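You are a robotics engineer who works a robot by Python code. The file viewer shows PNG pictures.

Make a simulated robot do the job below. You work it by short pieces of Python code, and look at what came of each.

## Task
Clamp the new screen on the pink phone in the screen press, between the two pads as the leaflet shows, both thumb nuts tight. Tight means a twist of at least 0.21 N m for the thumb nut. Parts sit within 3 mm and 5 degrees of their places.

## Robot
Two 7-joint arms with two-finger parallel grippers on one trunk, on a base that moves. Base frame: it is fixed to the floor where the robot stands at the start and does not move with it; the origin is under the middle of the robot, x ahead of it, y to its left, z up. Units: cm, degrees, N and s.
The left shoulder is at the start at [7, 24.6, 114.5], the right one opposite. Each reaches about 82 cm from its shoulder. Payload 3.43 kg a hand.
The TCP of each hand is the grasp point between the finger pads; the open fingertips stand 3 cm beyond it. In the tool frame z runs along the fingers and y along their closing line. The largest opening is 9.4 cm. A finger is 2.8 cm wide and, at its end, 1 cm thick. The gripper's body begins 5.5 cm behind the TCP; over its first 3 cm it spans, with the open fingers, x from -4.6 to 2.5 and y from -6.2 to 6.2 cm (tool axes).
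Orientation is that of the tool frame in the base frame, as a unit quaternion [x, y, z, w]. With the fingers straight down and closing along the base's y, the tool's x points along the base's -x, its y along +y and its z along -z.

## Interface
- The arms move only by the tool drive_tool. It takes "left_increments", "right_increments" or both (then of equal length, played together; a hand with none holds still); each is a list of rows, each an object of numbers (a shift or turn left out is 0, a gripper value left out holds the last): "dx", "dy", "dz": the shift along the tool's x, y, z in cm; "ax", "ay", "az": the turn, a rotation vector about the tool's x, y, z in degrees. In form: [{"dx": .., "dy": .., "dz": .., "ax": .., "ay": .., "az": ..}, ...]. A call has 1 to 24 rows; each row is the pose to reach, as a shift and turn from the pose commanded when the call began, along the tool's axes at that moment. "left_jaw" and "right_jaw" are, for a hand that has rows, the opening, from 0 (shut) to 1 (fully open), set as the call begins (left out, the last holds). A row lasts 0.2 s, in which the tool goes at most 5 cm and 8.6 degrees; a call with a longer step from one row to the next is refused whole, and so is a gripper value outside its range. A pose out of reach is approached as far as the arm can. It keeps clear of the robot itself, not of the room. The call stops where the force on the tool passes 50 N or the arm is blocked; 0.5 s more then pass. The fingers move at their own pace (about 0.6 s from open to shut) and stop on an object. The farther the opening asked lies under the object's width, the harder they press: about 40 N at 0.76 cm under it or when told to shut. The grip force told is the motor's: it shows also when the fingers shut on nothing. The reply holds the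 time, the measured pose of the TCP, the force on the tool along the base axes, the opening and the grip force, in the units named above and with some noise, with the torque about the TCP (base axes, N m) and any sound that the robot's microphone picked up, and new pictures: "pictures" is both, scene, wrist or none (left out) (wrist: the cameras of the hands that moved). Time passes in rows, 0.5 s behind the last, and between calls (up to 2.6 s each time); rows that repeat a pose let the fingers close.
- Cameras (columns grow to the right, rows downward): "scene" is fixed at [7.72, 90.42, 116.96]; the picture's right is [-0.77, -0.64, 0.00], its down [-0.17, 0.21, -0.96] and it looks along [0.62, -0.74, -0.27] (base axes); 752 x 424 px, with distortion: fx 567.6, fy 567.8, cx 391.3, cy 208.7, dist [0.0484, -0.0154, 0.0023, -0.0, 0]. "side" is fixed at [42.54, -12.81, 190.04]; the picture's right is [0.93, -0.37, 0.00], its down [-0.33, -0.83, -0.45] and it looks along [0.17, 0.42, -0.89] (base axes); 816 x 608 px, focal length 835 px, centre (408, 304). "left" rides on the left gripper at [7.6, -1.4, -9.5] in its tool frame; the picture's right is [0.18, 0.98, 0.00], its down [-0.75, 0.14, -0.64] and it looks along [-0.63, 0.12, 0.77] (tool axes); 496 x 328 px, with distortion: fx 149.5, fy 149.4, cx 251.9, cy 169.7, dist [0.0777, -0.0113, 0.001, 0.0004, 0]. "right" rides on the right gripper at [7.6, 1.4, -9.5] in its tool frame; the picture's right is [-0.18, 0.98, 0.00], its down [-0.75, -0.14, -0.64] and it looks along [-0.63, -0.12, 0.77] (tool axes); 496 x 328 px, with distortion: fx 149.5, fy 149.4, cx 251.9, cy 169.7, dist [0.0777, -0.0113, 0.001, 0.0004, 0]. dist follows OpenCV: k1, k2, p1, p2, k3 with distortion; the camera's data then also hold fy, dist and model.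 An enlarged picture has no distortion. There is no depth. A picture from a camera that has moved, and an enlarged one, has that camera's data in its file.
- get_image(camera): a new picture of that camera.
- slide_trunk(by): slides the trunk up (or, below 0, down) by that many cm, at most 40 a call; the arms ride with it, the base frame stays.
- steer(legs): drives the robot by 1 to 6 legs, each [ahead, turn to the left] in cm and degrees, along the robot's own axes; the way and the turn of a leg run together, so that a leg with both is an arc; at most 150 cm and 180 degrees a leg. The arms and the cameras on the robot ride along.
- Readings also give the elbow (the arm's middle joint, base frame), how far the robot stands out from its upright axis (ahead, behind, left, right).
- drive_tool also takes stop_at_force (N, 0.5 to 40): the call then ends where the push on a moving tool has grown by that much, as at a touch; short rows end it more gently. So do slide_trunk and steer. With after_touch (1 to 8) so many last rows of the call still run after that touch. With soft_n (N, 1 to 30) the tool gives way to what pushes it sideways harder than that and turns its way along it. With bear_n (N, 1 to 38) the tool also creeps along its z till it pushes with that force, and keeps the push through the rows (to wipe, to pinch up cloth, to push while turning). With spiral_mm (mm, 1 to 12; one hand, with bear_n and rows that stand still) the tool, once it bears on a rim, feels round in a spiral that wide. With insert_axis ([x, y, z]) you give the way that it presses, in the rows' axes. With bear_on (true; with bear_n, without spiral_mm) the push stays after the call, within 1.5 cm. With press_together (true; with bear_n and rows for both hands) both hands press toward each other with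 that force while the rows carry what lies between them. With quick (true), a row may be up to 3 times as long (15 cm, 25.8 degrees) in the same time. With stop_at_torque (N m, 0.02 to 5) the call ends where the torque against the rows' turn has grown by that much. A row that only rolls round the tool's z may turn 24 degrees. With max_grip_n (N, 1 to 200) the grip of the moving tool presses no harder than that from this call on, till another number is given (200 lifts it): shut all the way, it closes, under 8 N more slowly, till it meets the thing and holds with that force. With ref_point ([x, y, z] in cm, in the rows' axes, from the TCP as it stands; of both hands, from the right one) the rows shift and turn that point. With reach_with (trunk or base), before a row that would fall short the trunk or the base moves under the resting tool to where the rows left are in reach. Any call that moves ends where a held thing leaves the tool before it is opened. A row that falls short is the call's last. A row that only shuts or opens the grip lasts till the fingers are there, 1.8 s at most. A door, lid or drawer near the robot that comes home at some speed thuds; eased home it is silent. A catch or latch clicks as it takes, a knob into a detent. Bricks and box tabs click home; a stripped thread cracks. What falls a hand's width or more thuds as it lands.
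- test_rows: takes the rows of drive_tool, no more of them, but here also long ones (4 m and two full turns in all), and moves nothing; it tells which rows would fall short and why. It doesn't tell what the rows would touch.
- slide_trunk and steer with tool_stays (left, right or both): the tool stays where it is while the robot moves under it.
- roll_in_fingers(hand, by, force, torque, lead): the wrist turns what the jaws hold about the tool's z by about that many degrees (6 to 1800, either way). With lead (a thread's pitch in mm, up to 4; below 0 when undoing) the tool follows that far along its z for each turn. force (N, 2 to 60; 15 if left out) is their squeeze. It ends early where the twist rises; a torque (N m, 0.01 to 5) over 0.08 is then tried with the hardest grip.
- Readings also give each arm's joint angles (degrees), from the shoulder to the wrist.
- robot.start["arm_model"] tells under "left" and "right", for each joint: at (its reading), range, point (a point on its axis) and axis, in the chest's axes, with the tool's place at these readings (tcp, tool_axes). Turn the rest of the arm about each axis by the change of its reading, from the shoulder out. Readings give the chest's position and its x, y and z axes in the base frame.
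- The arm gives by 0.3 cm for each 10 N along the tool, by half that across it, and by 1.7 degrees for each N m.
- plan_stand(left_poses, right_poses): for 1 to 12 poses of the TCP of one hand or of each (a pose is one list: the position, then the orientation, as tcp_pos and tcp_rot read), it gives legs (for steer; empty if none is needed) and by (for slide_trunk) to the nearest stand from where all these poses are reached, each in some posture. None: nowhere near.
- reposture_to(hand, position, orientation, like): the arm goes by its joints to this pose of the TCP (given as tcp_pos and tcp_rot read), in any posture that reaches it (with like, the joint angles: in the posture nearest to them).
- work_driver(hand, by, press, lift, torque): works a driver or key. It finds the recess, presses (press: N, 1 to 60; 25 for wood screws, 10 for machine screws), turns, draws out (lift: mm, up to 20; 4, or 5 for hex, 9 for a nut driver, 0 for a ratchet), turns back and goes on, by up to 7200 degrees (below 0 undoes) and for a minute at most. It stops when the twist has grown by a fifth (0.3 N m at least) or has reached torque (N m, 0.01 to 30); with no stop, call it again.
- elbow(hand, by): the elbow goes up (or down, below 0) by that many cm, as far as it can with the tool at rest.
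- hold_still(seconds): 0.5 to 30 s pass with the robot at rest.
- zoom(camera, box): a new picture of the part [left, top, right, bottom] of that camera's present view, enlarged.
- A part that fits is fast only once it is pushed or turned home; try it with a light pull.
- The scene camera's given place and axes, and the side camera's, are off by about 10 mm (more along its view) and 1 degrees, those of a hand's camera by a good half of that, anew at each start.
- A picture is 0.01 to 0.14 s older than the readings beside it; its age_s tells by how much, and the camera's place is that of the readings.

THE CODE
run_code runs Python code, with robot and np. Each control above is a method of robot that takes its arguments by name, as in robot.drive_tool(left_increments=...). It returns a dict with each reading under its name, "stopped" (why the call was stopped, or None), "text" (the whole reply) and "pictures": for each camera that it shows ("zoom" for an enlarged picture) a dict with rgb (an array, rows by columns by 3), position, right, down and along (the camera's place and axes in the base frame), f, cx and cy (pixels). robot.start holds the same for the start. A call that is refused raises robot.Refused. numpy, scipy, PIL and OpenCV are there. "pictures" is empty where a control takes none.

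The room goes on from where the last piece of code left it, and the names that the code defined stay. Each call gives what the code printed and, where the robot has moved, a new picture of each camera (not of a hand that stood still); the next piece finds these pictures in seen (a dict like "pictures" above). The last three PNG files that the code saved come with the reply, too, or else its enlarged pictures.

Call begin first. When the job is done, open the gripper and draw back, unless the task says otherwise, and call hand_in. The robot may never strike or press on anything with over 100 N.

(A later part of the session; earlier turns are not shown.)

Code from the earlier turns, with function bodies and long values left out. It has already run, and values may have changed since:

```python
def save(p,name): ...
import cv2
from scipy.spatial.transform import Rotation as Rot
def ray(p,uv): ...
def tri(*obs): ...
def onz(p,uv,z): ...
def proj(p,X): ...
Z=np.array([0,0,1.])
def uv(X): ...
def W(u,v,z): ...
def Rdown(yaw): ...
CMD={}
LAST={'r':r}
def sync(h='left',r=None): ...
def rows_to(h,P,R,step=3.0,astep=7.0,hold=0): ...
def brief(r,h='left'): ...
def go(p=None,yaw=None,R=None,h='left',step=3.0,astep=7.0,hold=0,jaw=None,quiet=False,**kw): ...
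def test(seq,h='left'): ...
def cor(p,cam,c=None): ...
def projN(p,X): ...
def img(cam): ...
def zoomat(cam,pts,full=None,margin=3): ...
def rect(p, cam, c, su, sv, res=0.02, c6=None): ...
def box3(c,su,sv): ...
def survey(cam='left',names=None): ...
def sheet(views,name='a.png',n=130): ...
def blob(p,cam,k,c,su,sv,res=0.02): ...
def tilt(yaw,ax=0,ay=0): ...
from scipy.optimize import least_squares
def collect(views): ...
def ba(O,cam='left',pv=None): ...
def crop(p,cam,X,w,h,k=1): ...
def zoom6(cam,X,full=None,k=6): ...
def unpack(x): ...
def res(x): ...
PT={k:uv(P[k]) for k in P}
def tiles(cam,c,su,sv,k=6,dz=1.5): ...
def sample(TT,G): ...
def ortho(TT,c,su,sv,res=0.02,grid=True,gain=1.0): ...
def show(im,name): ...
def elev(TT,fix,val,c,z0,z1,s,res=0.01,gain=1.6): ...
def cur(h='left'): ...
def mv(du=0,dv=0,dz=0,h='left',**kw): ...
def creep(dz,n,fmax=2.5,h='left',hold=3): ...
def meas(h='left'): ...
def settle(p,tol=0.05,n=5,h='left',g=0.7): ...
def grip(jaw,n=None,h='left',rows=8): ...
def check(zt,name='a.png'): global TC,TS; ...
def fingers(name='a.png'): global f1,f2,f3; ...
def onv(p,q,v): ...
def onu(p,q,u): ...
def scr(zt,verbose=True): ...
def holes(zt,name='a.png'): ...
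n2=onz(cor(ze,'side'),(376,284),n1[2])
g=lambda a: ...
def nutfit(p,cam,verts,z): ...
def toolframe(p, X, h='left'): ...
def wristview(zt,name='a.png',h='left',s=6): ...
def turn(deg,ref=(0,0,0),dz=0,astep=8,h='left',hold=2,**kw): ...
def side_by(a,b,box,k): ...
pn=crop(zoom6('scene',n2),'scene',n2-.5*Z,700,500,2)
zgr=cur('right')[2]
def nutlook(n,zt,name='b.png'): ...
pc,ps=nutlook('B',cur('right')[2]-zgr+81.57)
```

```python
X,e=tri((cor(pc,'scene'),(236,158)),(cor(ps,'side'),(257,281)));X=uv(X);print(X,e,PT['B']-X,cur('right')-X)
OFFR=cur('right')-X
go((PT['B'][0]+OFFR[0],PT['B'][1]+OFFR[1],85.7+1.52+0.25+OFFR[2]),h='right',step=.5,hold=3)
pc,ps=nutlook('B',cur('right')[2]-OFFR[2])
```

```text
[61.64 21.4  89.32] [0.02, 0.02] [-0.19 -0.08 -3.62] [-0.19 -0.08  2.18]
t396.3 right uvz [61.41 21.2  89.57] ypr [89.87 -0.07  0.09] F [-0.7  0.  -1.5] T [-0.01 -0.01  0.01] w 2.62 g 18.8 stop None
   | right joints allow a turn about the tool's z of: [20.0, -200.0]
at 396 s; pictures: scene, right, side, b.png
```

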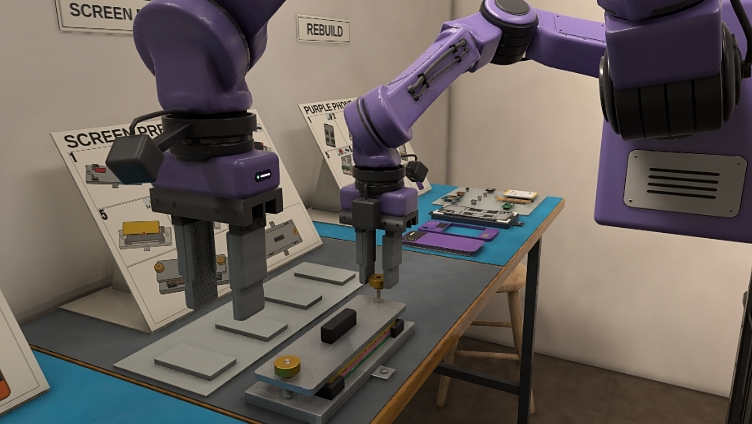

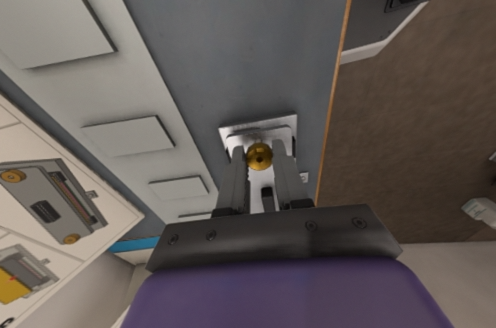

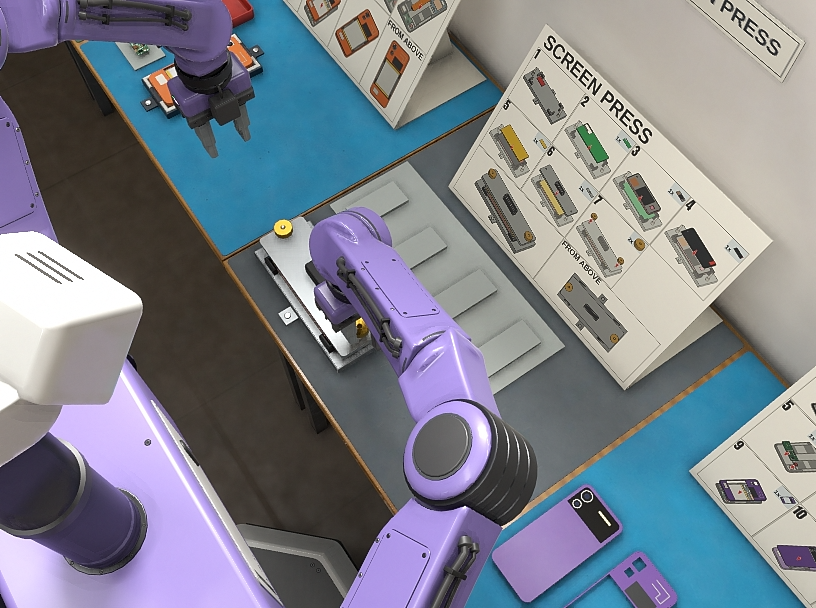

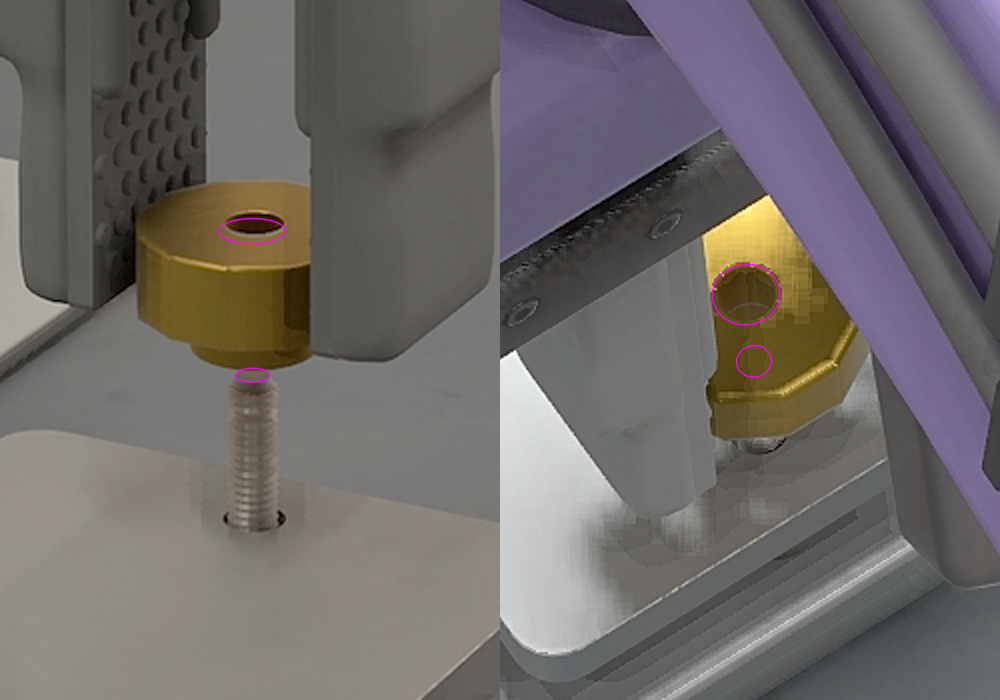

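```python
X,e=tri((cor(pc,'scene'),(255,224)),(cor(ps,'side'),(246,293)));X=uv(X);print(X,e,PT['B']-X,cur('right')-X)
d=(PT['B']-X)*0.6;OFFR[2]=cur('right')[2]-X[2]
mv(d[0],d[1],-0.2,h='right',hold=2,quiet=True)
r=creep(-0.12,16,fmax=3.4,h='right',hold=3)
pc,ps=nutlook('B',cur('right')[2]-OFFR[2]);print(cur('right')[2]-OFFR[2])
```

```text
[61.43 21.3  87.55] [0.01, 0.01] [ 0.02  0.03 -1.85] [-0.17 -0.05  2.11]
cmd [61.28 21.26 89.33] meas [61.55 21.16 89.36] F [-0.85 -0.11  0.7 ] T [ 0.01  0.01 -0.02]
cmd [61.28 21.26 89.21] meas [61.42 21.35 89.13] F [-0.19 -0.37  1.7 ] T [-0.   -0.02 -0.02]
cmd [61.28 21.26 89.09] meas [61.31 21.23 88.98] F [-0.28  0.58 -0.1 ] T [-0.01  0.02  0.01]
cmd [61.28 21.26 88.97] meas [61.32 21.26 88.95] F [-0.33 -0.54  0.6 ] T [-0.01 -0.04  0.  ]
cmd [61.28 21.26 88.85] meas [61.39 21.13 88.75] F [-0.56 -0.18  0.4 ] T [ 0.01 -0.   -0.01]
cmd [61.28 21.26 88.73] meas [61.36 21.4  88.68] F [-1.05  0.35  0.7 ] T [-0.06 -0.03  0.  ]
cmd [61.28 21.26 88.61] meas [61.32 21.3  88.55] F [-0.11 -0.49  0.5 ] T [ 0.01 -0.02 -0.02]
cmd [61.28 21.26 88.49] meas [61.47 21.32 88.35] F [ 0.19 -0.05  0.4 ] T [-0.01 -0.02  0.  ]
cmd [61.28 21.26 88.37] meas [61.38 21.29 88.2 ] F [-0.13  0.34 -0.3 ] T [ 0.03  0.   -0.01]
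cmd [61.28 21.26 88.25] meas [61.44 21.24 88.21] F [-0.74 -0.54  0.5 ] T [ 0.03  0.03 -0.01]
cmd [61.28 21.26 88.13] meas [61.45 21.25 88.06] F [-0.68 -0.25  0.3 ] T [0.01 0.02 0.01]
cmd [61.28 21.26 88.01] meas [61.47 21.28 87.9 ] F [-0.62 -0.47  0.8 ] T [0.02 0.03 0.  ]
cmd [61.28 21.26 87.89] meas [61.45 21.27 87.86] F [-0.94 -0.09  0.8 ] T [-0.02  0.04  0.06]
cmd [61.28 21.26 87.77] meas [61.44 21.25 87.85] F [0.82 0.42 6.2 ] T [-0.01  0.04  0.01]
85.66650486807247
at 411 s; pictures: scene, right, side, b.png
```

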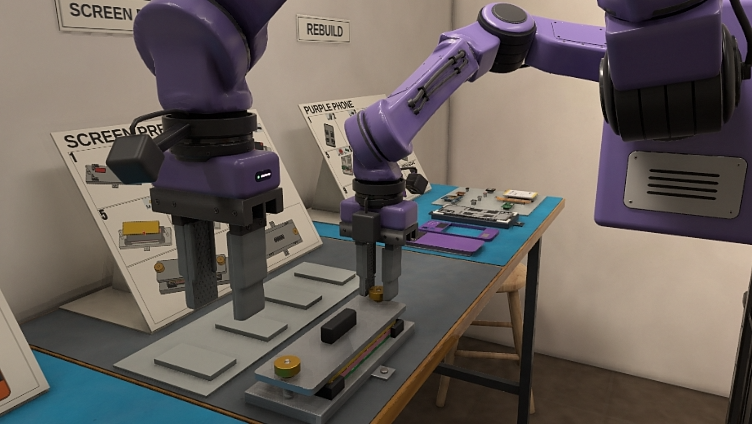

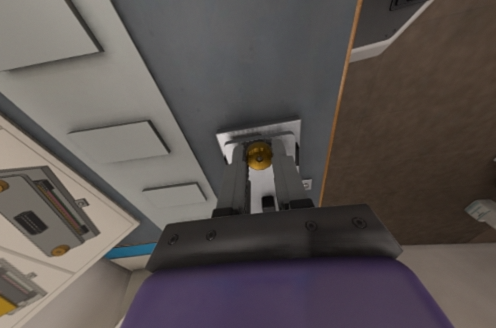

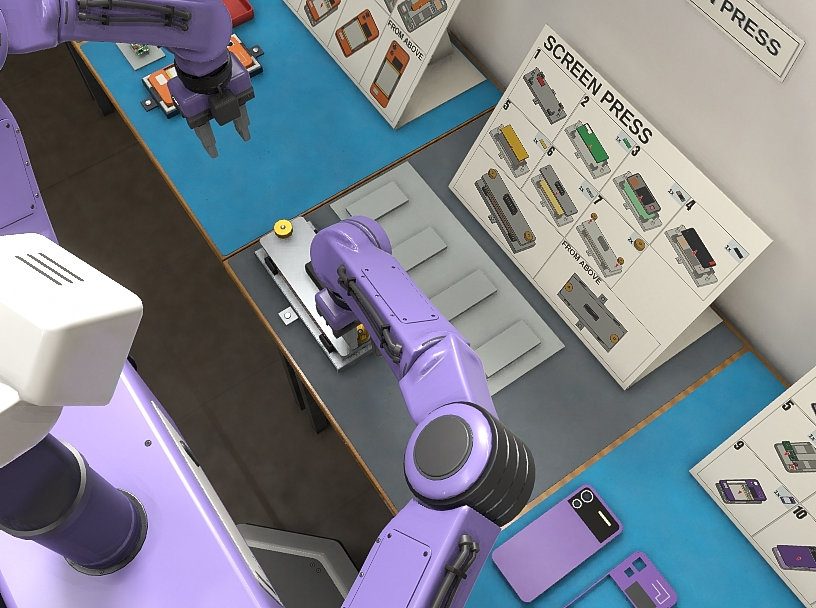

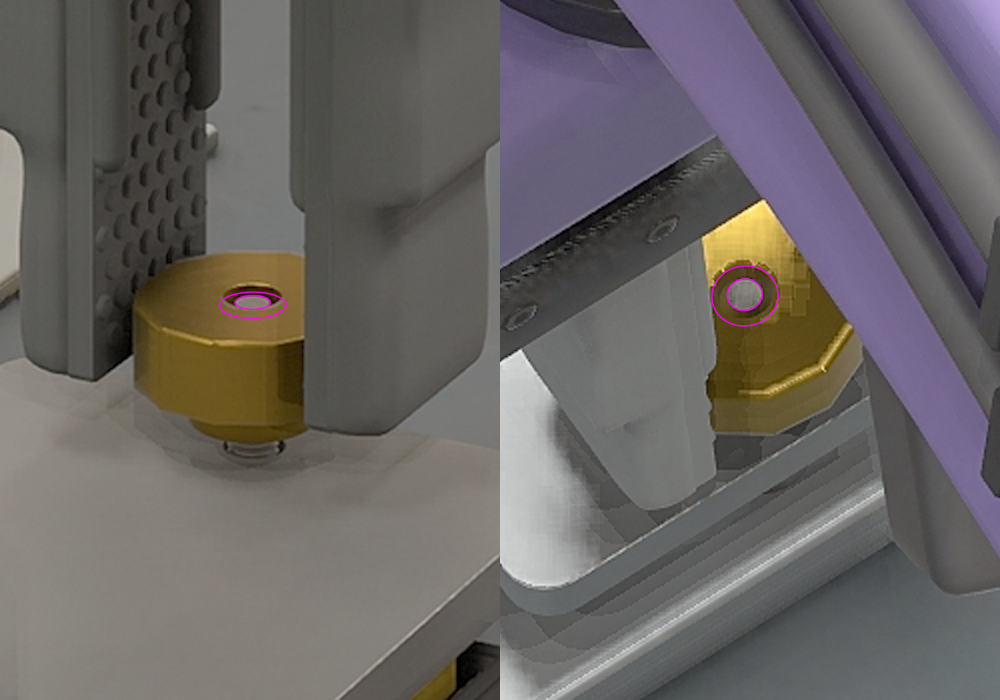

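```python
mv(0,0,0.07,h='right',hold=1,quiet=True)
r=robot.roll_in_fingers(hand='right',by=840,force=12,torque=0.06,lead=1);LAST['r']=r;brief(r,'right')
sync('right')
pc,ps=nutlook('B',85.52)
```

```text
t442.6 right uvz [61.46 21.29 87.8 ] ypr [-162.93   -0.68   -0.14] F [-1.2  0.6  0.1] T [-0.01  0.02  0.02] w 3.95 g 0.1 stop the arm was blocked (arm near the robot's body); the commanded pose is now the measured one
   | stops so far: 1
   | stopped: the arm was blocked (arm near the robot's body); the commanded pose is now the measured one
   | fingers rolled: 254.0
   | strokes: 4
at 443 s; pictures: scene, right, side, b.png
```

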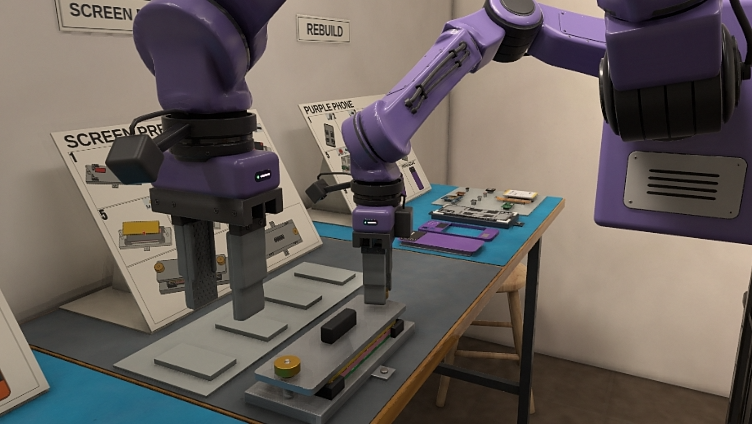

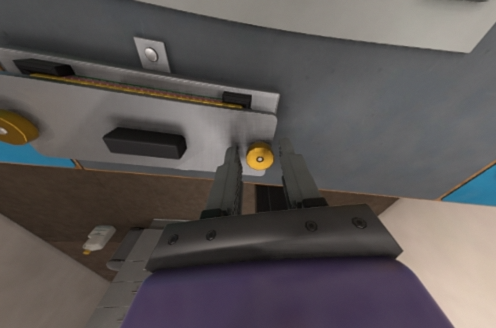

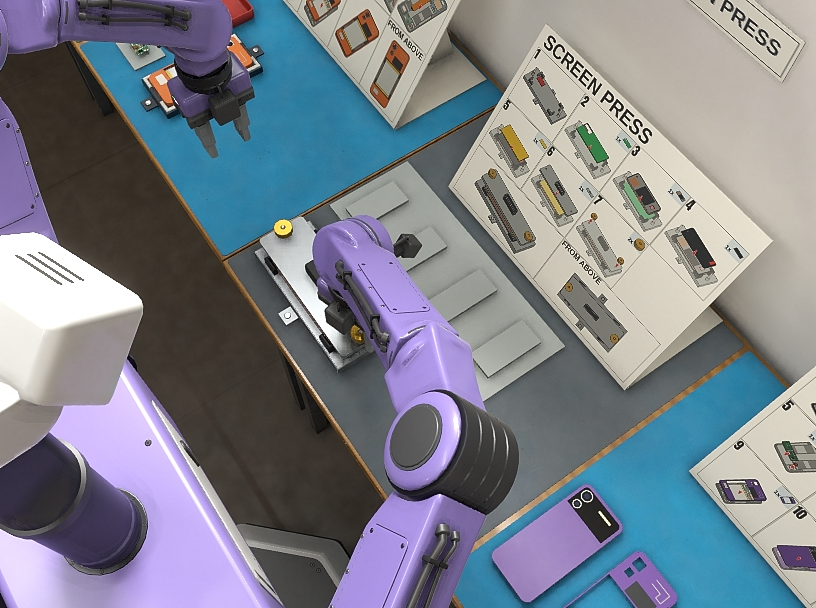

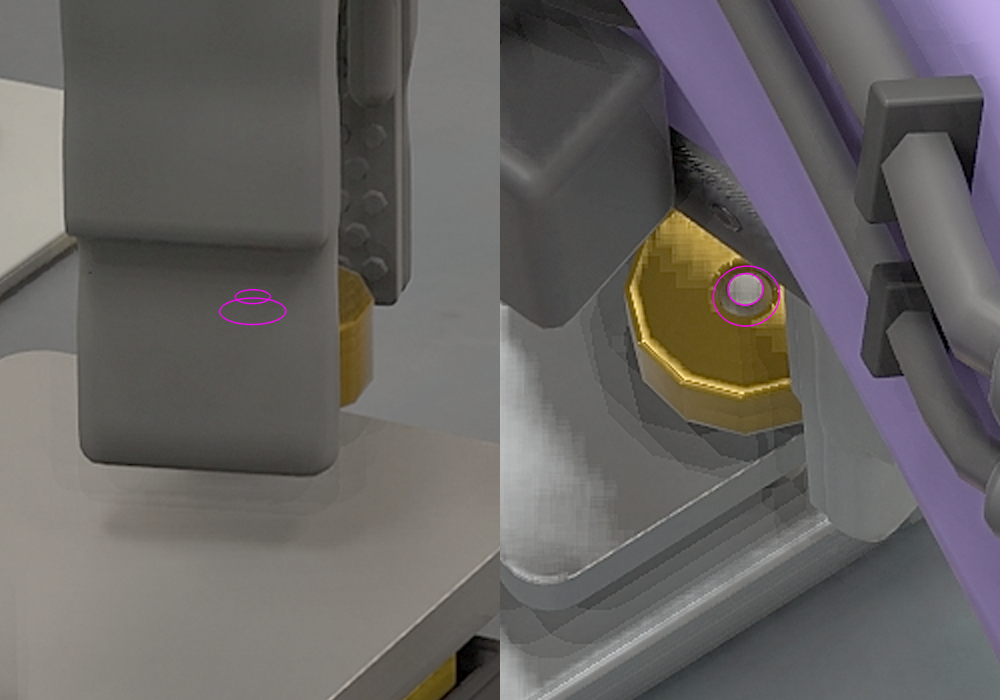

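```python
mv(dz=8,step=1,h='right')
go((63,10,98),150,h='right',step=2,quiet=True)
go((64,-10,102),75,h='right',step=2.5,quiet=True)
go((64,-28,106),0,h='right',step=2.5)
pc,ps=nutlook('B',85.7)
test([((61.4,21.35,95),-120),((61.4,21.35,87.6),-120)])
```

```text
t444.8 right uvz [61.5  21.28 95.92] ypr [-162.93   -0.68   -0.14] F [-0.4  0.  -0.7] T [-0.01 -0.02  0.02] w 3.95 g 0.0 stop None
   | right joints allow a turn about the tool's z of: [30.0, -110.0]
   | stops so far: 1
t452.4 right uvz [ 63.99 -27.95 105.94] ypr [ 0.01 -0.21  0.14] F [-0.2  0.8  1. ] T [-0.02 -0.03  0.  ] w 3.95 g 0.1 stop None
   | right joints allow a turn about the tool's z of: [110.0, -260.0]
   | stops so far: 1
every row is in reach
at 452 s; pictures: scene, right, side, b.png
```

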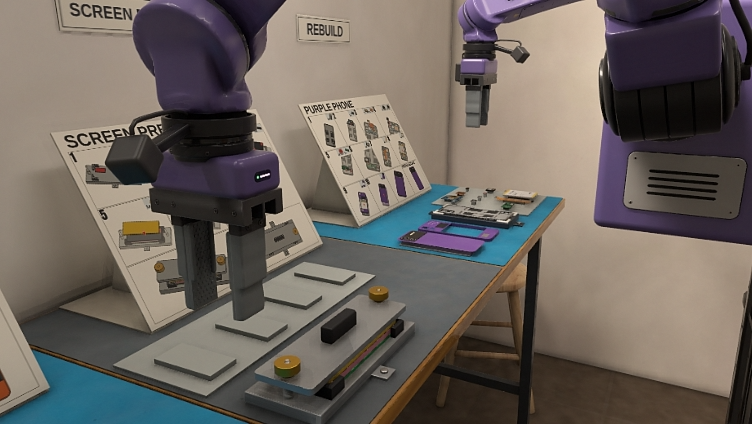

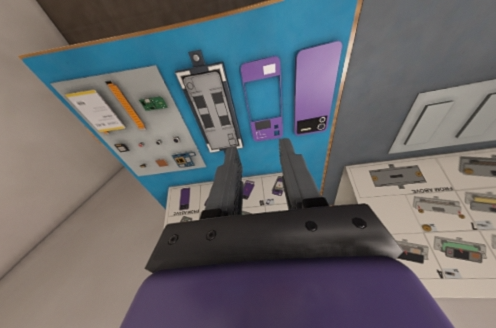

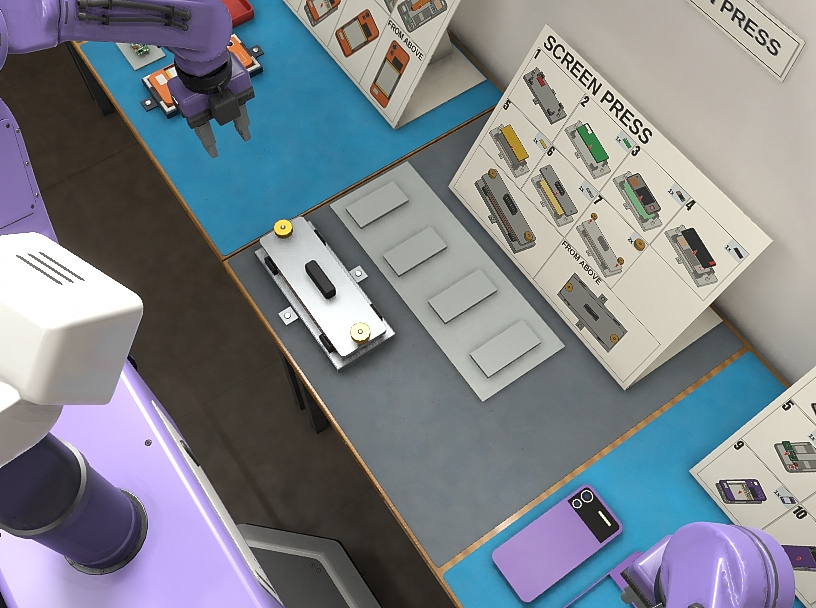

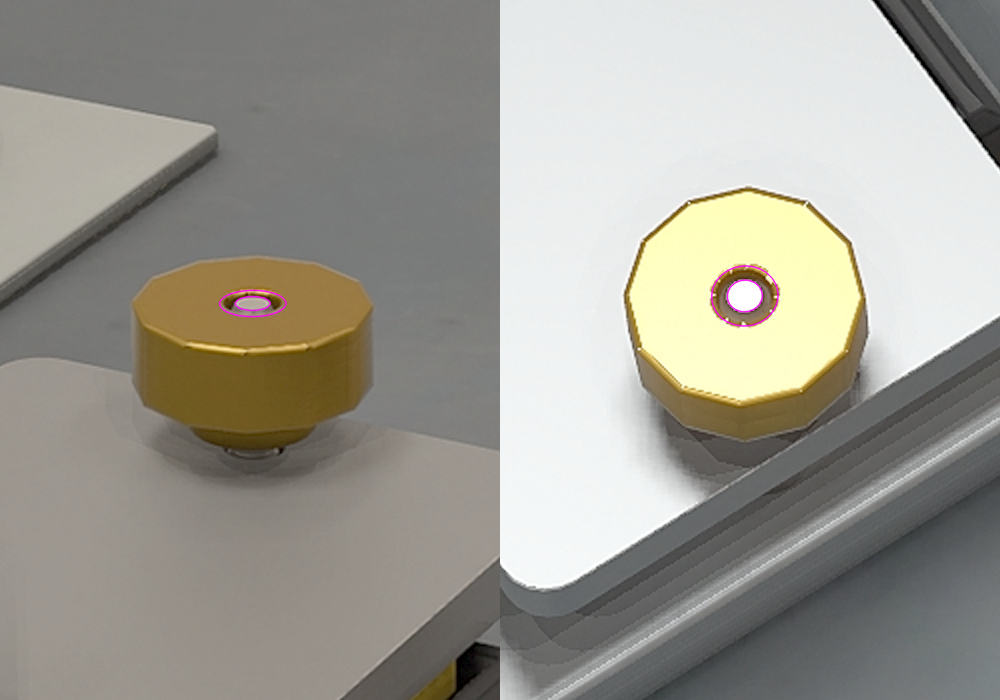

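```python
go((61.40,21.36,95),-100,jaw=0.40,step=2.5,quiet=True)
go((61.40,21.36,90),step=1.5,quiet=True)
go((61.40,21.36,87.75),step=.5,hold=3,stop_at_force=5)
pw=wristview(2.05)
```

```text
t458.7 left uvz [61.3  21.28 88.03] ypr [-100.28   -0.35   -0.09] F [-0.2 -0.3  1.1] T [ 0.03 -0.04  0.  ] w 3.77 g 0.0 stop None
   | left joints allow a turn about the tool's z of: [160.0, -70.0]
   | stops so far: 1
at 459 s; pictures: scene, left, side, a.png
```

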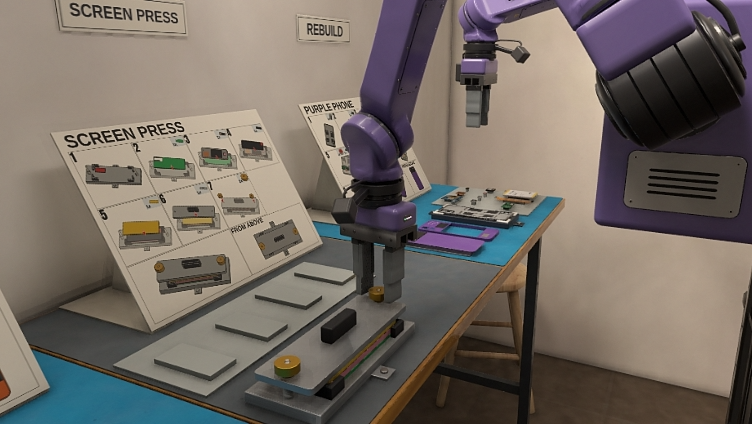

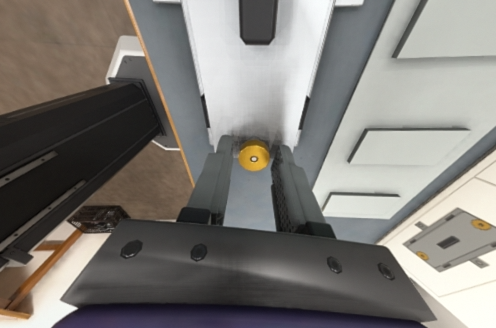

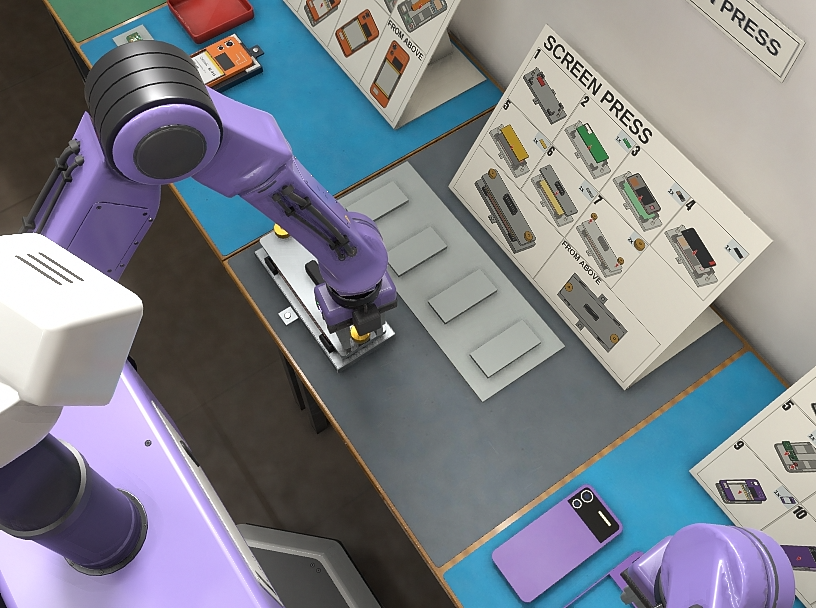

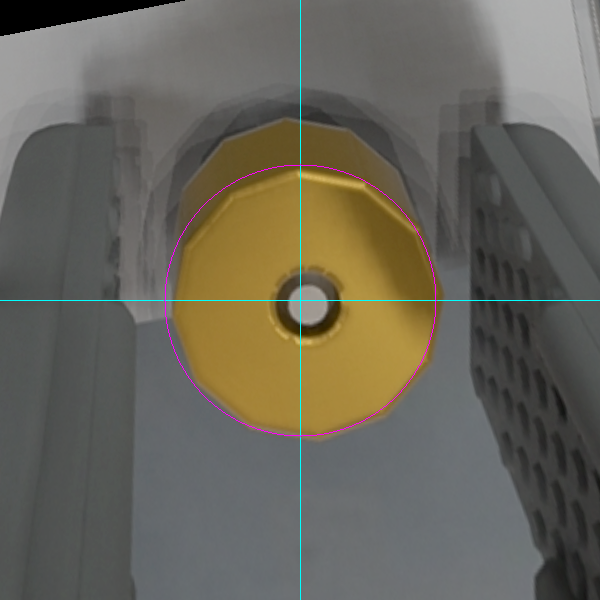

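```python
def camR(p): return Rot.from_matrix(np.array([p['right'],p['down'],p['along']],float).T)
_p=robot.start['pictures']['left'];_R=Rot.from_quat(robot.start['left_tcp_rot'])
MR=_R.inv()*camR(_p);MP=np.array([7.6,-1.4,-9.5]);MP=_R.inv().apply(_p['position']-np.array(robot.start['left_tcp_pos']));print(MP)
def nutpose(name='a.png',zt=2.05,s=6):
    p=robot.zoom(camera='left',box=[199,121,309,194])['pictures']['zoom']
    R=camR(p)*MR.inv();P0=p['position']-R.apply(MP)
    n=int(s/.01);a=(np.arange(n)+.5)*.01-s/2
    G=P0+R.apply(np.stack(np.broadcast_arrays(-a[:,None],a[None,:],zt),-1).reshape(-1,3)).reshape(n,n,3)
    im=sample(('left',[p]),G);f=cv2.GaussianBlur(im.astype('float32'),(0,0),1);m=((f[...,0]-f[...,2])/(f[...,0]+f[...,2]+10)>0.17).astype('uint8')
    cs=max(cv2.findContours(m,cv2.RETR_EXTERNAL,cv2.CHAIN_APPROX_NONE)[0],key=cv2.contourArea)[:,0].astype(float)
    ymax=cs[:,1].max();q=cs[cs[:,1]>ymax-125]
    def f_(x):
        d=q-x[:2];ang=np.arctan2(d[:,0],-d[:,1])-x[3];ang=(ang+np.pi/12)%(np.pi/6)-np.pi/12
        return np.hypot(*d.T)*np.cos(ang)-x[2]
    sol=min((least_squares(f_,[q[:,0].mean(),ymax-132,132,np.radians(k)],loss='soft_l1') for k in(-10,0,10)),key=lambda s:s.cost);x=sol.x
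    ph=(np.degrees(x[3])+15)%30-15
    im=(255*(im/255.)**.7).astype('uint8');cv2.line(im,(n//2,0),(n//2,n),(0,255,255),1);cv2.line(im,(0,n//2),(n,n//2),(0,255,255),1)
    t=np.radians(ph+15+30*np.arange(12));cv2.polylines(im,[np.round(np.stack([x[0]+x[2]/.9659*np.sin(t),x[1]-x[2]/.9659*np.cos(t)],1)).astype('int32')],True,(255,0,255),1)
    if name: show(im,name)
    out=(-(x[1]-n/2)*.01,(x[0]-n/2)*.01,x[2]*.01,ph);print('nut x,y,apothem,flat angle',np.round(out,3).tolist(),'rms',round(float(np.sqrt(np.mean(sol.fun**2))),2));return out
o=nutpose()
mv(0.05,0,-0.12,hold=1,quiet=True)
turn(o[3] if o[3]>0 else o[3]+30,astep=12)
o=nutpose()
```

```text
[ 7.52 -1.46 -9.54]
nut x,y,apothem,flat angle [-0.062, 0.04, 1.339, 10.48] rms 0.37
t460.0 left uvz [61.28 21.49 87.77] ypr [-110.9    -0.4    -0.21] F [ 0.3  1.5 -0.6] T [-0.03  0.01  0.03] w 3.77 g 0.1 stop None
   | left joints allow a turn about the tool's z of: [150.0, -90.0]
   | stops so far: 1
nut x,y,apothem,flat angle [-0.193, 0.094, 1.35, 0.0] rms 0.45
at 460 s; pictures: scene, left, side, a.png
```

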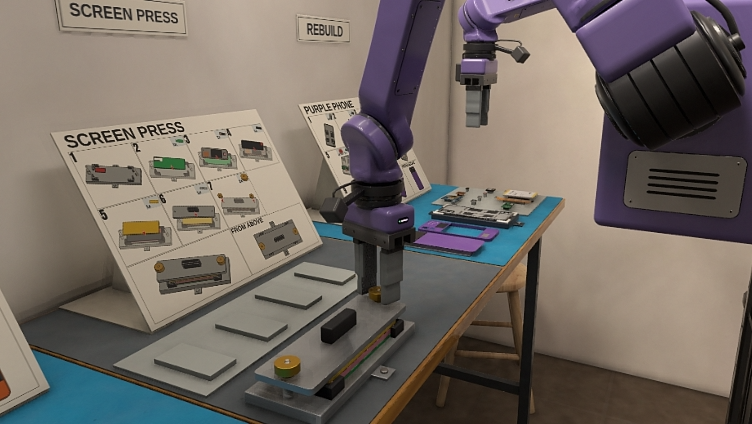

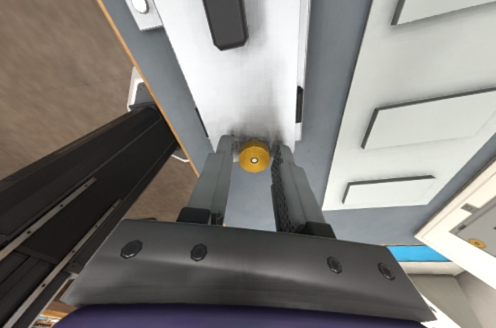

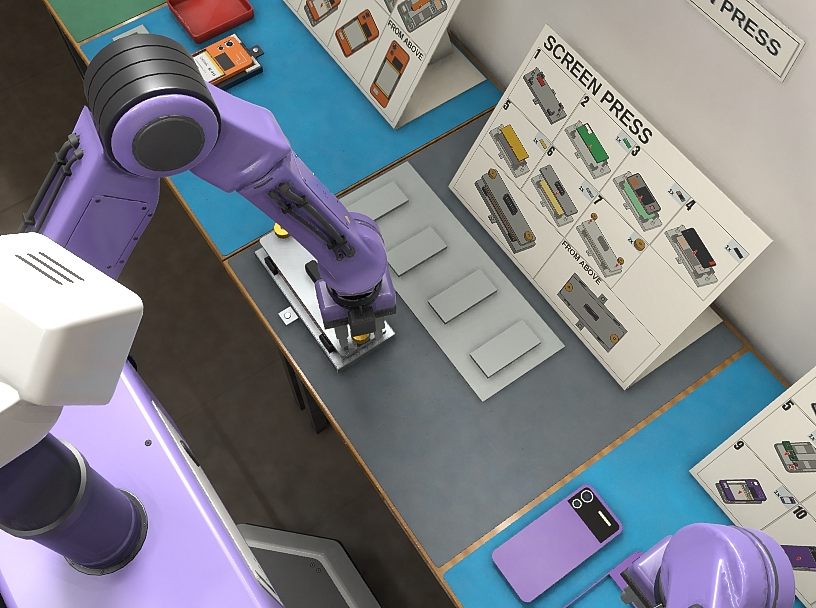

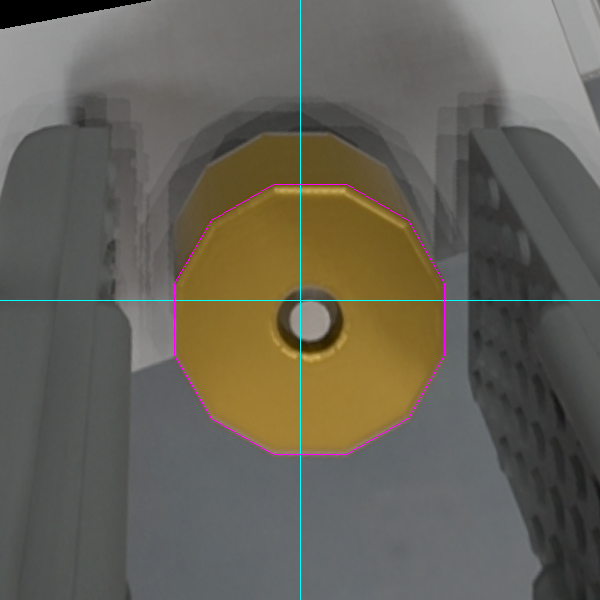

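```python
def yawnow(): return (CMD['left'][1]*Rdown(13.2).inv()).as_euler('ZYX',degrees=True)[0]
def strokes(n,tq=0.07,g=14):
    for i in range(n):
        go(jaw=0,hold=6,max_grip_n=g,quiet=True); w=LAST['r']['left_gripper_width']
        y0=yawnow()
        r=turn(120,dz=0.033,astep=10,stop_at_torque=tq)
        print('grip width',w,'turned',(y0-yawnow())%360)
        if r['stopped'] or abs(r['left_wrist_torque'][2])>tq: return r
        go(jaw=0.38,hold=3,quiet=True)
        n_=8;rows=[dict(az=-120*k/n_) for k in range(1,n_+1)]
        r=robot.drive_tool(left_increments=rows);LAST['r']=r
        if r['stopped']: sync();brief(r);return r
        CMD['left'][1]=CMD['left'][1]*Rot.from_euler('z',-120,degrees=True)
r=strokes(6)
pc,ps=nutlook('B',85.5)
```

```text
t465.8 left uvz [61.45 21.28 87.69] ypr [129.6    0.26  -0.02] F [ 5.3 -2.8  0.2] T [-0.05 -0.09  0.02] w 2.56 g 11.9 stop None
   | left joints allow a turn about the tool's z of: [30.0, -210.0]
   | stops so far: 1
grip width 2.63 turned 119.99999999999997
t475.1 left uvz [61.34 21.27 87.72] ypr [129.35   0.29  -0.18] F [ 1.6 -3.   0.9] T [ 0.   -0.09  0.02] w 2.73 g 11.5 stop None
   | left joints allow a turn about the tool's z of: [30.0, -210.0]
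   | stops so far: 1
grip width 2.73 turned 119.99999999999997
t484.1 left uvz [61.4  21.32 87.59] ypr [129.71  -0.16  -0.04] F [ 2.9 -1.1  0.9] T [ 0.02 -0.1   0.03] w 2.7 g 11.7 stop None
   | left joints allow a turn about the tool's z of: [30.0, -210.0]
   | stops so far: 1
grip width 2.71 turned 120.0
t492.9 left uvz [61.45 21.29 87.68] ypr [129.46  -0.1    0.06] F [ 1.7 -2.3  0.6] T [-0.01 -0.02 -0.02] w 2.53 g 12.1 stop None
   | left joints allow a turn about the tool's z of: [30.0, -220.0]
   | stops so far: 1
grip width 2.53 turned 120.0
t501.5 left uvz [61.46 21.24 87.59] ypr [129.35  -0.06  -0.1 ] F [ 1.6 -1.8  0.3] T [-0.05 -0.05  0.03] w 2.71 g 11.1 stop None
   | left joints allow a turn about the tool's z of: [30.0, -220.0]
   | stops so far: 1
grip width 2.71 turned 120.0
t510.8 left uvz [61.32 21.27 87.61] ypr [129.35   0.06   0.1 ] F [ 1.  -2.8 -0.8] T [-0.12  0.03  0.  ] w 2.7 g 11.3 stop None
   | left joints allow a turn about the tool's z of: [30.0, -220.0]
   | stops so far: 1
grip width 2.72 turned 120.0
at 514 s; pictures: scene, side, b.png
```

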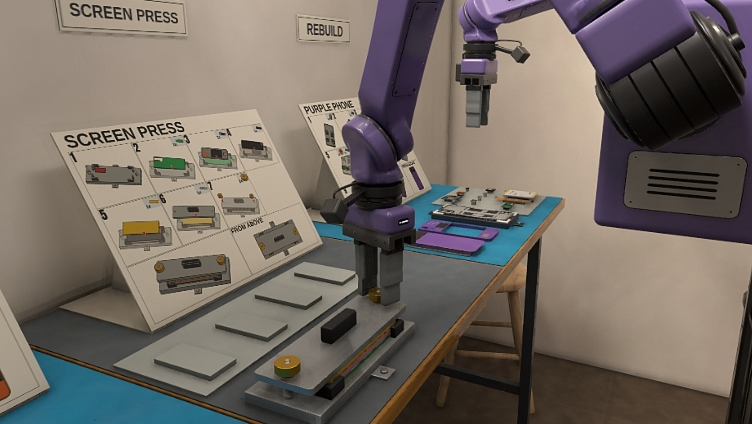

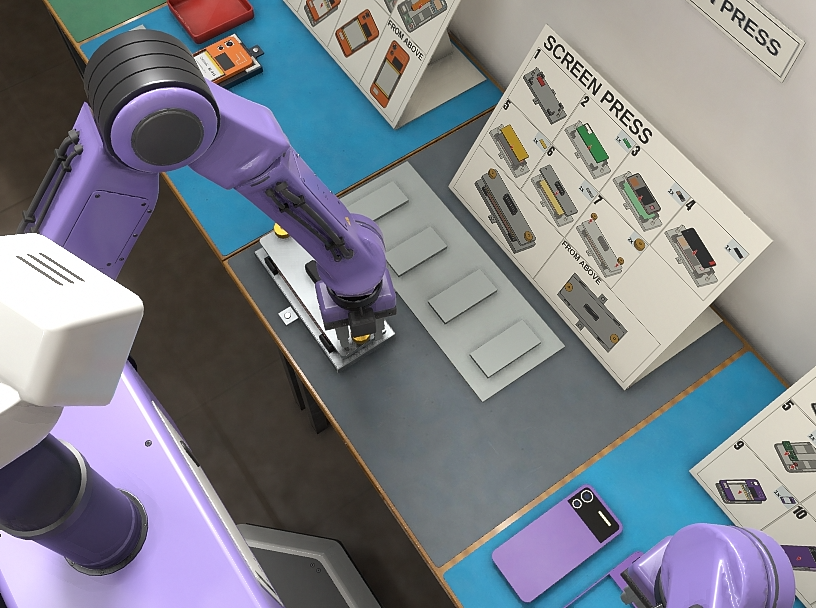

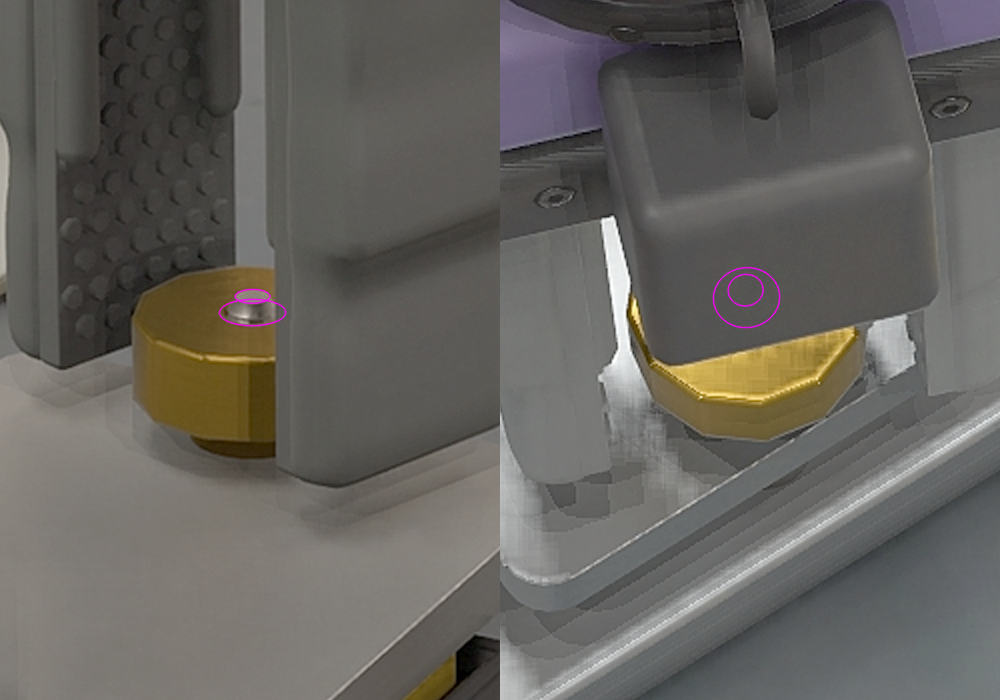

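```python
mv(0.01,-0.02,0,quiet=True)
r=strokes(6)
pc,ps=nutlook('B',85.4)
```

```text
t520.0 left uvz [61.35 21.37 87.53] ypr [129.35   0.     0.  ] F [-0.2 -0.5  0.4] T [0.1  0.03 0.05] w 2.55 g 12.5 stop None
   | left joints allow a turn about the tool's z of: [30.0, -220.0]
   | stops so far: 1
grip width 2.59 turned 120.0
t528.6 left uvz [61.45 21.25 87.49] ypr [129.24   0.1   -0.06] F [ 2.2 -1.3 -0.4] T [-0.07 -0.06  0.06] w 2.69 g 11.3 stop None
   | left joints allow a turn about the tool's z of: [30.0, -220.0]
   | stops so far: 1
grip width 2.69 turned 120.0
t538.2 left uvz [61.29 21.25 87.49] ypr [129.24   0.1   -0.06] F [ 0.9 -1.4 -0.3] T [-0.01  0.    0.  ] w 2.73 g 11.5 stop None
   | left joints allow a turn about the tool's z of: [30.0, -220.0]
   | stops so far: 1
grip width 2.73 turned 120.0
t547.7 left uvz [61.5  21.33 87.47] ypr [129.24  -0.1    0.06] F [ 3.2 -0.3  0. ] T [ 0.02 -0.01  0.03] w 2.54 g 11.2 stop None
   | left joints allow a turn about the tool's z of: [30.0, -220.0]
   | stops so far: 1
grip width 2.54 turned 120.0
t555.0 left uvz [61.39 21.22 87.4 ] ypr [-139.61   -0.14    0.08] F [ 0.8 -1.1  0. ] T [-0.02  0.02 -0.03] w 2.73 g 12.2 stop stopped in row 4 (left hand): the torque grew by the amount asked; the commanded pose is now the measured one
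   | left joints allow a turn about the tool's z of: [120.0, -130.0]
   | stops so far: 1
   | stopped in row 4 (left hand): the torque grew by the amount asked; the commanded pose is now the measured one
grip width 2.73 turned 29.12853653348411
at 555 s; pictures: scene, left, side, b.png
```

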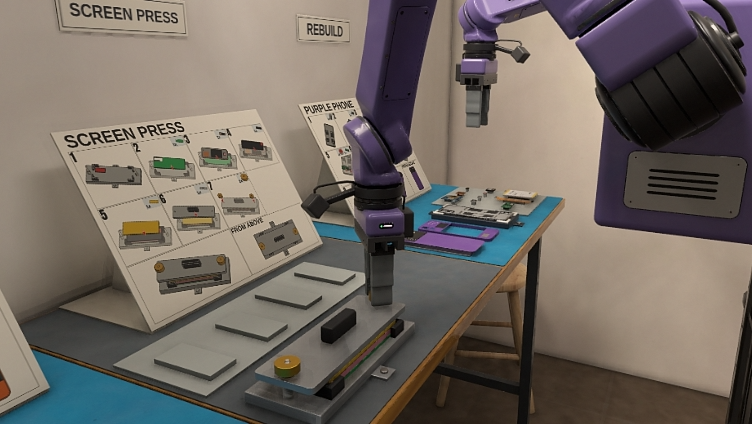

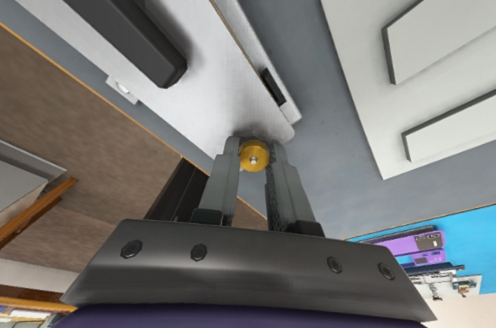

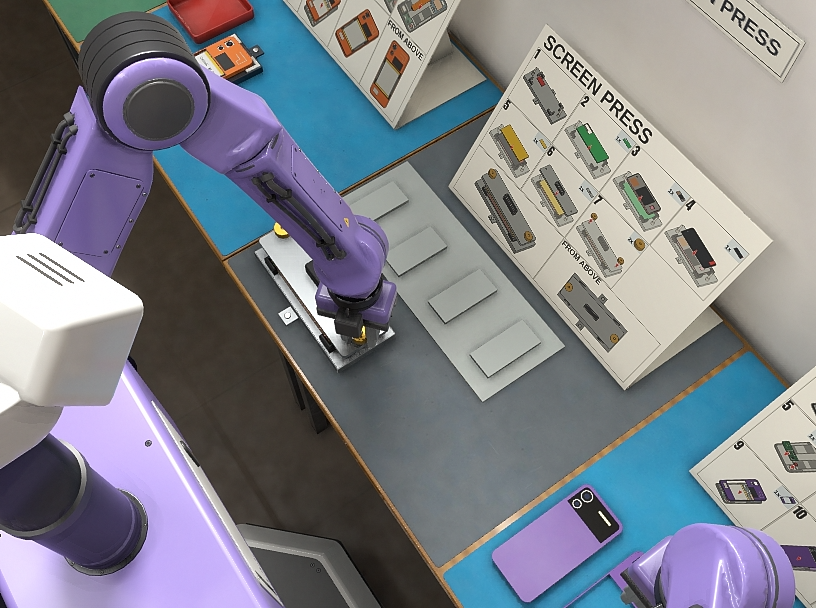

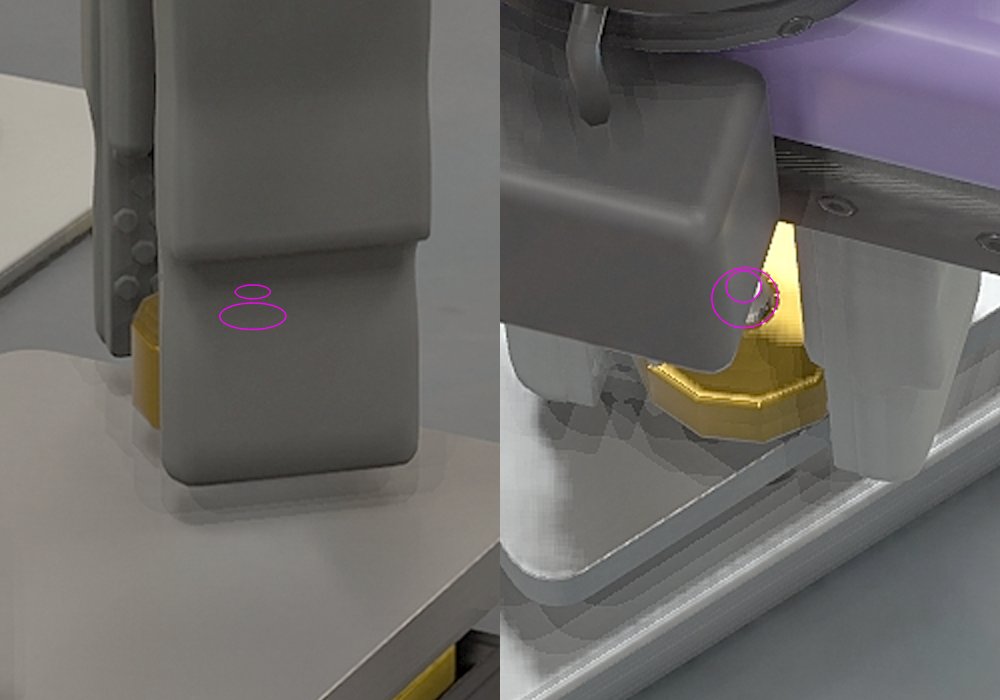

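```python
def tz(n=6):
    T=[];F=[]
    for i in range(n):
        r=robot.hold_still(seconds=0.5);LAST['r']=r;T.append(r['left_wrist_torque']);F.append(r['left_force'])
        if 'sound' in r['text'] or 'heard' in r['text']: print(r['text'])
    T=np.array(T);return T.mean(0),T[:,2].std(),np.mean(F,0)
def myaw(): return (Rot.from_quat(LAST['r']['left_tcp_rot'])*Rdown(13.2).inv()).as_euler('ZYX',degrees=True)[0]
def qturn(deg,astep=2,hold=1,**kw):
    n=int(np.ceil(abs(deg)/astep));rows=[dict(az=float(deg*k/n)) for k in range(1,n+1)];rows+=[rows[-1]]*hold
    r=robot.drive_tool(left_increments=rows,**kw);LAST['r']=r
    if r['stopped']: sync();print(r['stopped'])
    else: CMD['left'][1]=CMD['left'][1]*Rot.from_euler('z',deg,degrees=True)
    for l in r['text'].split('\n'):
        if not l.startswith(('clock','left','right','trunk travel','robot x','stands out','chest','stops so far')): print('   |',l)
    return r
print(tz())
for i in range(5):
    r=qturn(4);T,sd,F=tz(4);print('yaw',round(myaw(),1),'T',np.round(T,3).tolist(),'F',F,'w',LAST['r']['left_gripper_width'])
    if T[2]>0.07: break
o=nutpose()
```

```text
(array([-0.01,  0.  , -0.03]), np.float64(0.013743685418725534), array([-0.2 , -0.08, -0.12]))
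yaw -143.0 T [-0.018, 0.02, 0.045] F [-0.1  -0.12  0.6 ] w 2.73
yaw -147.2 T [-0.005, -0.012, 0.035] F [ 1.93 -2.43  0.  ] w 2.73
yaw -151.1 T [-0.012, -0.028, 0.048] F [ 1.5  -2.    0.45] w 2.73
yaw -154.9 T [-0.03, 0.015, 0.05] F [ 1.1  -3.    0.05] w 2.73
yaw -159.1 T [-0.022, 0.02, 0.03] F [ 1.38 -2.58 -0.45] w 2.73
nut x,y,apothem,flat angle [-0.203, 0.066, 1.286, -6.589] rms 4.7
at 572 s; pictures: scene, left, side, a.png
```

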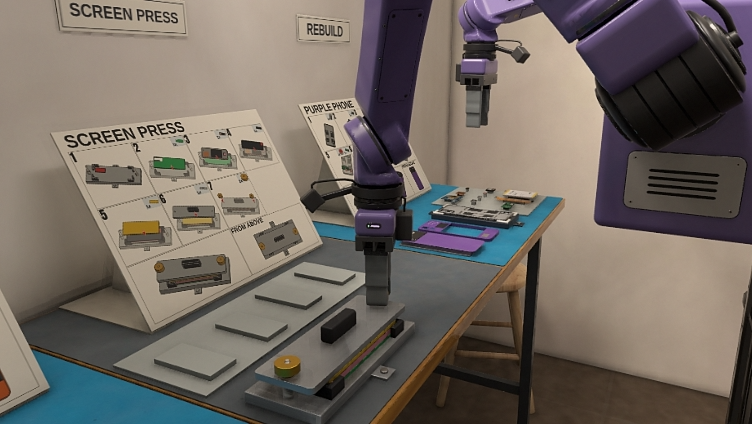

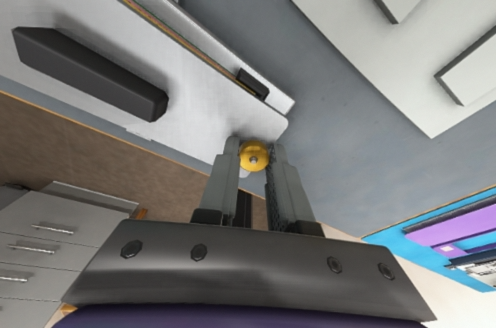

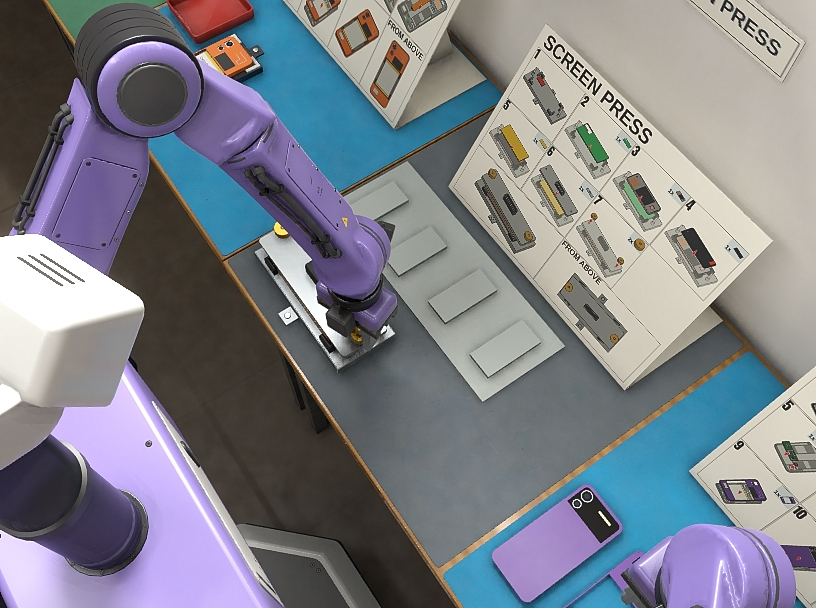

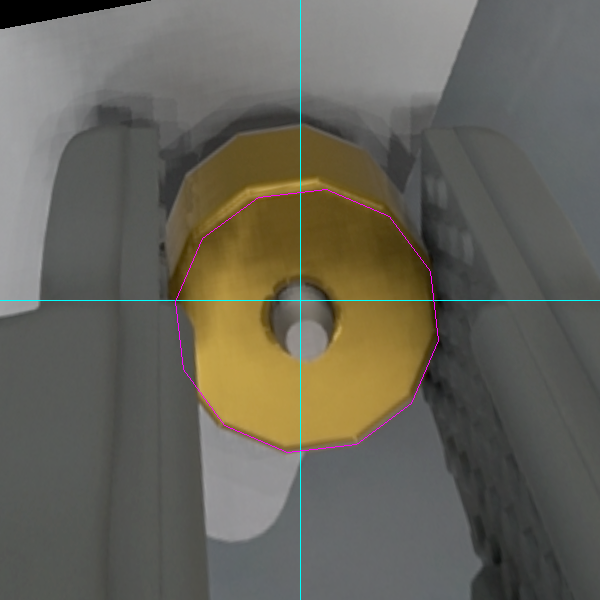

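```python
grip(0.40,rows=3); CB=cur().copy()
mv(dz=7,step=1.5,quiet=True)
go((62,33,97),-100,step=2.5,hold=1)
def ends(name='b.png'):
    ims=[];fc=img('scene')
    for n in 'AB':
        c=PT[n];k=2 if n=='A' else 2.5
        p=crop(zoom6('scene',W(c[0],c[1],84),fc),'scene',W(c[0]-.5,c[1],84.2),750,700,k)
        im=(255*(p['rgb']/255.)**.55).astype('uint8').copy()
        t=np.linspace(0,2*np.pi,40);q=projN(cor(p,'scene'),np.array([W(c[0]+.38*np.cos(a),c[1]+.38*np.sin(a),85.4) for a in t]))
        cv2.polylines(im,[np.round(q*16).astype('int32')],True,(255,0,255),1,cv2.LINE_AA,4);ims.append(im)
    show(np.hstack(ims),name)
ends()
T=tiles('scene',(57.75,31.7,83),1,24,dz=2)
show(elev(T,'u',57.76,31.7,80.5,85,25,res=.016,gain=1.9),'a.png')
```

```text
t573.1 left uvz [61.45 21.43 87.4 ] ypr [-159.12   -0.34   -0.02] F [0.7 0.1 0.6] T [-0.02  0.01  0.01] w 3.71 g 0.1 stop None
   | left joints allow a turn about the tool's z of: [100.0, -150.0]
   | stops so far: 1
t577.1 left uvz [61.94 33.17 96.72] ypr [-99.55  -0.32   0.06] F [ 0.3 -0.3 -0.3] T [0.   0.02 0.01] w 3.71 g 0.1 stop None
   | left joints allow a turn about the tool's z of: [140.0, -150.0]
   | stops so far: 1
at 577 s; pictures: scene, left, side, b.png, a.png
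```

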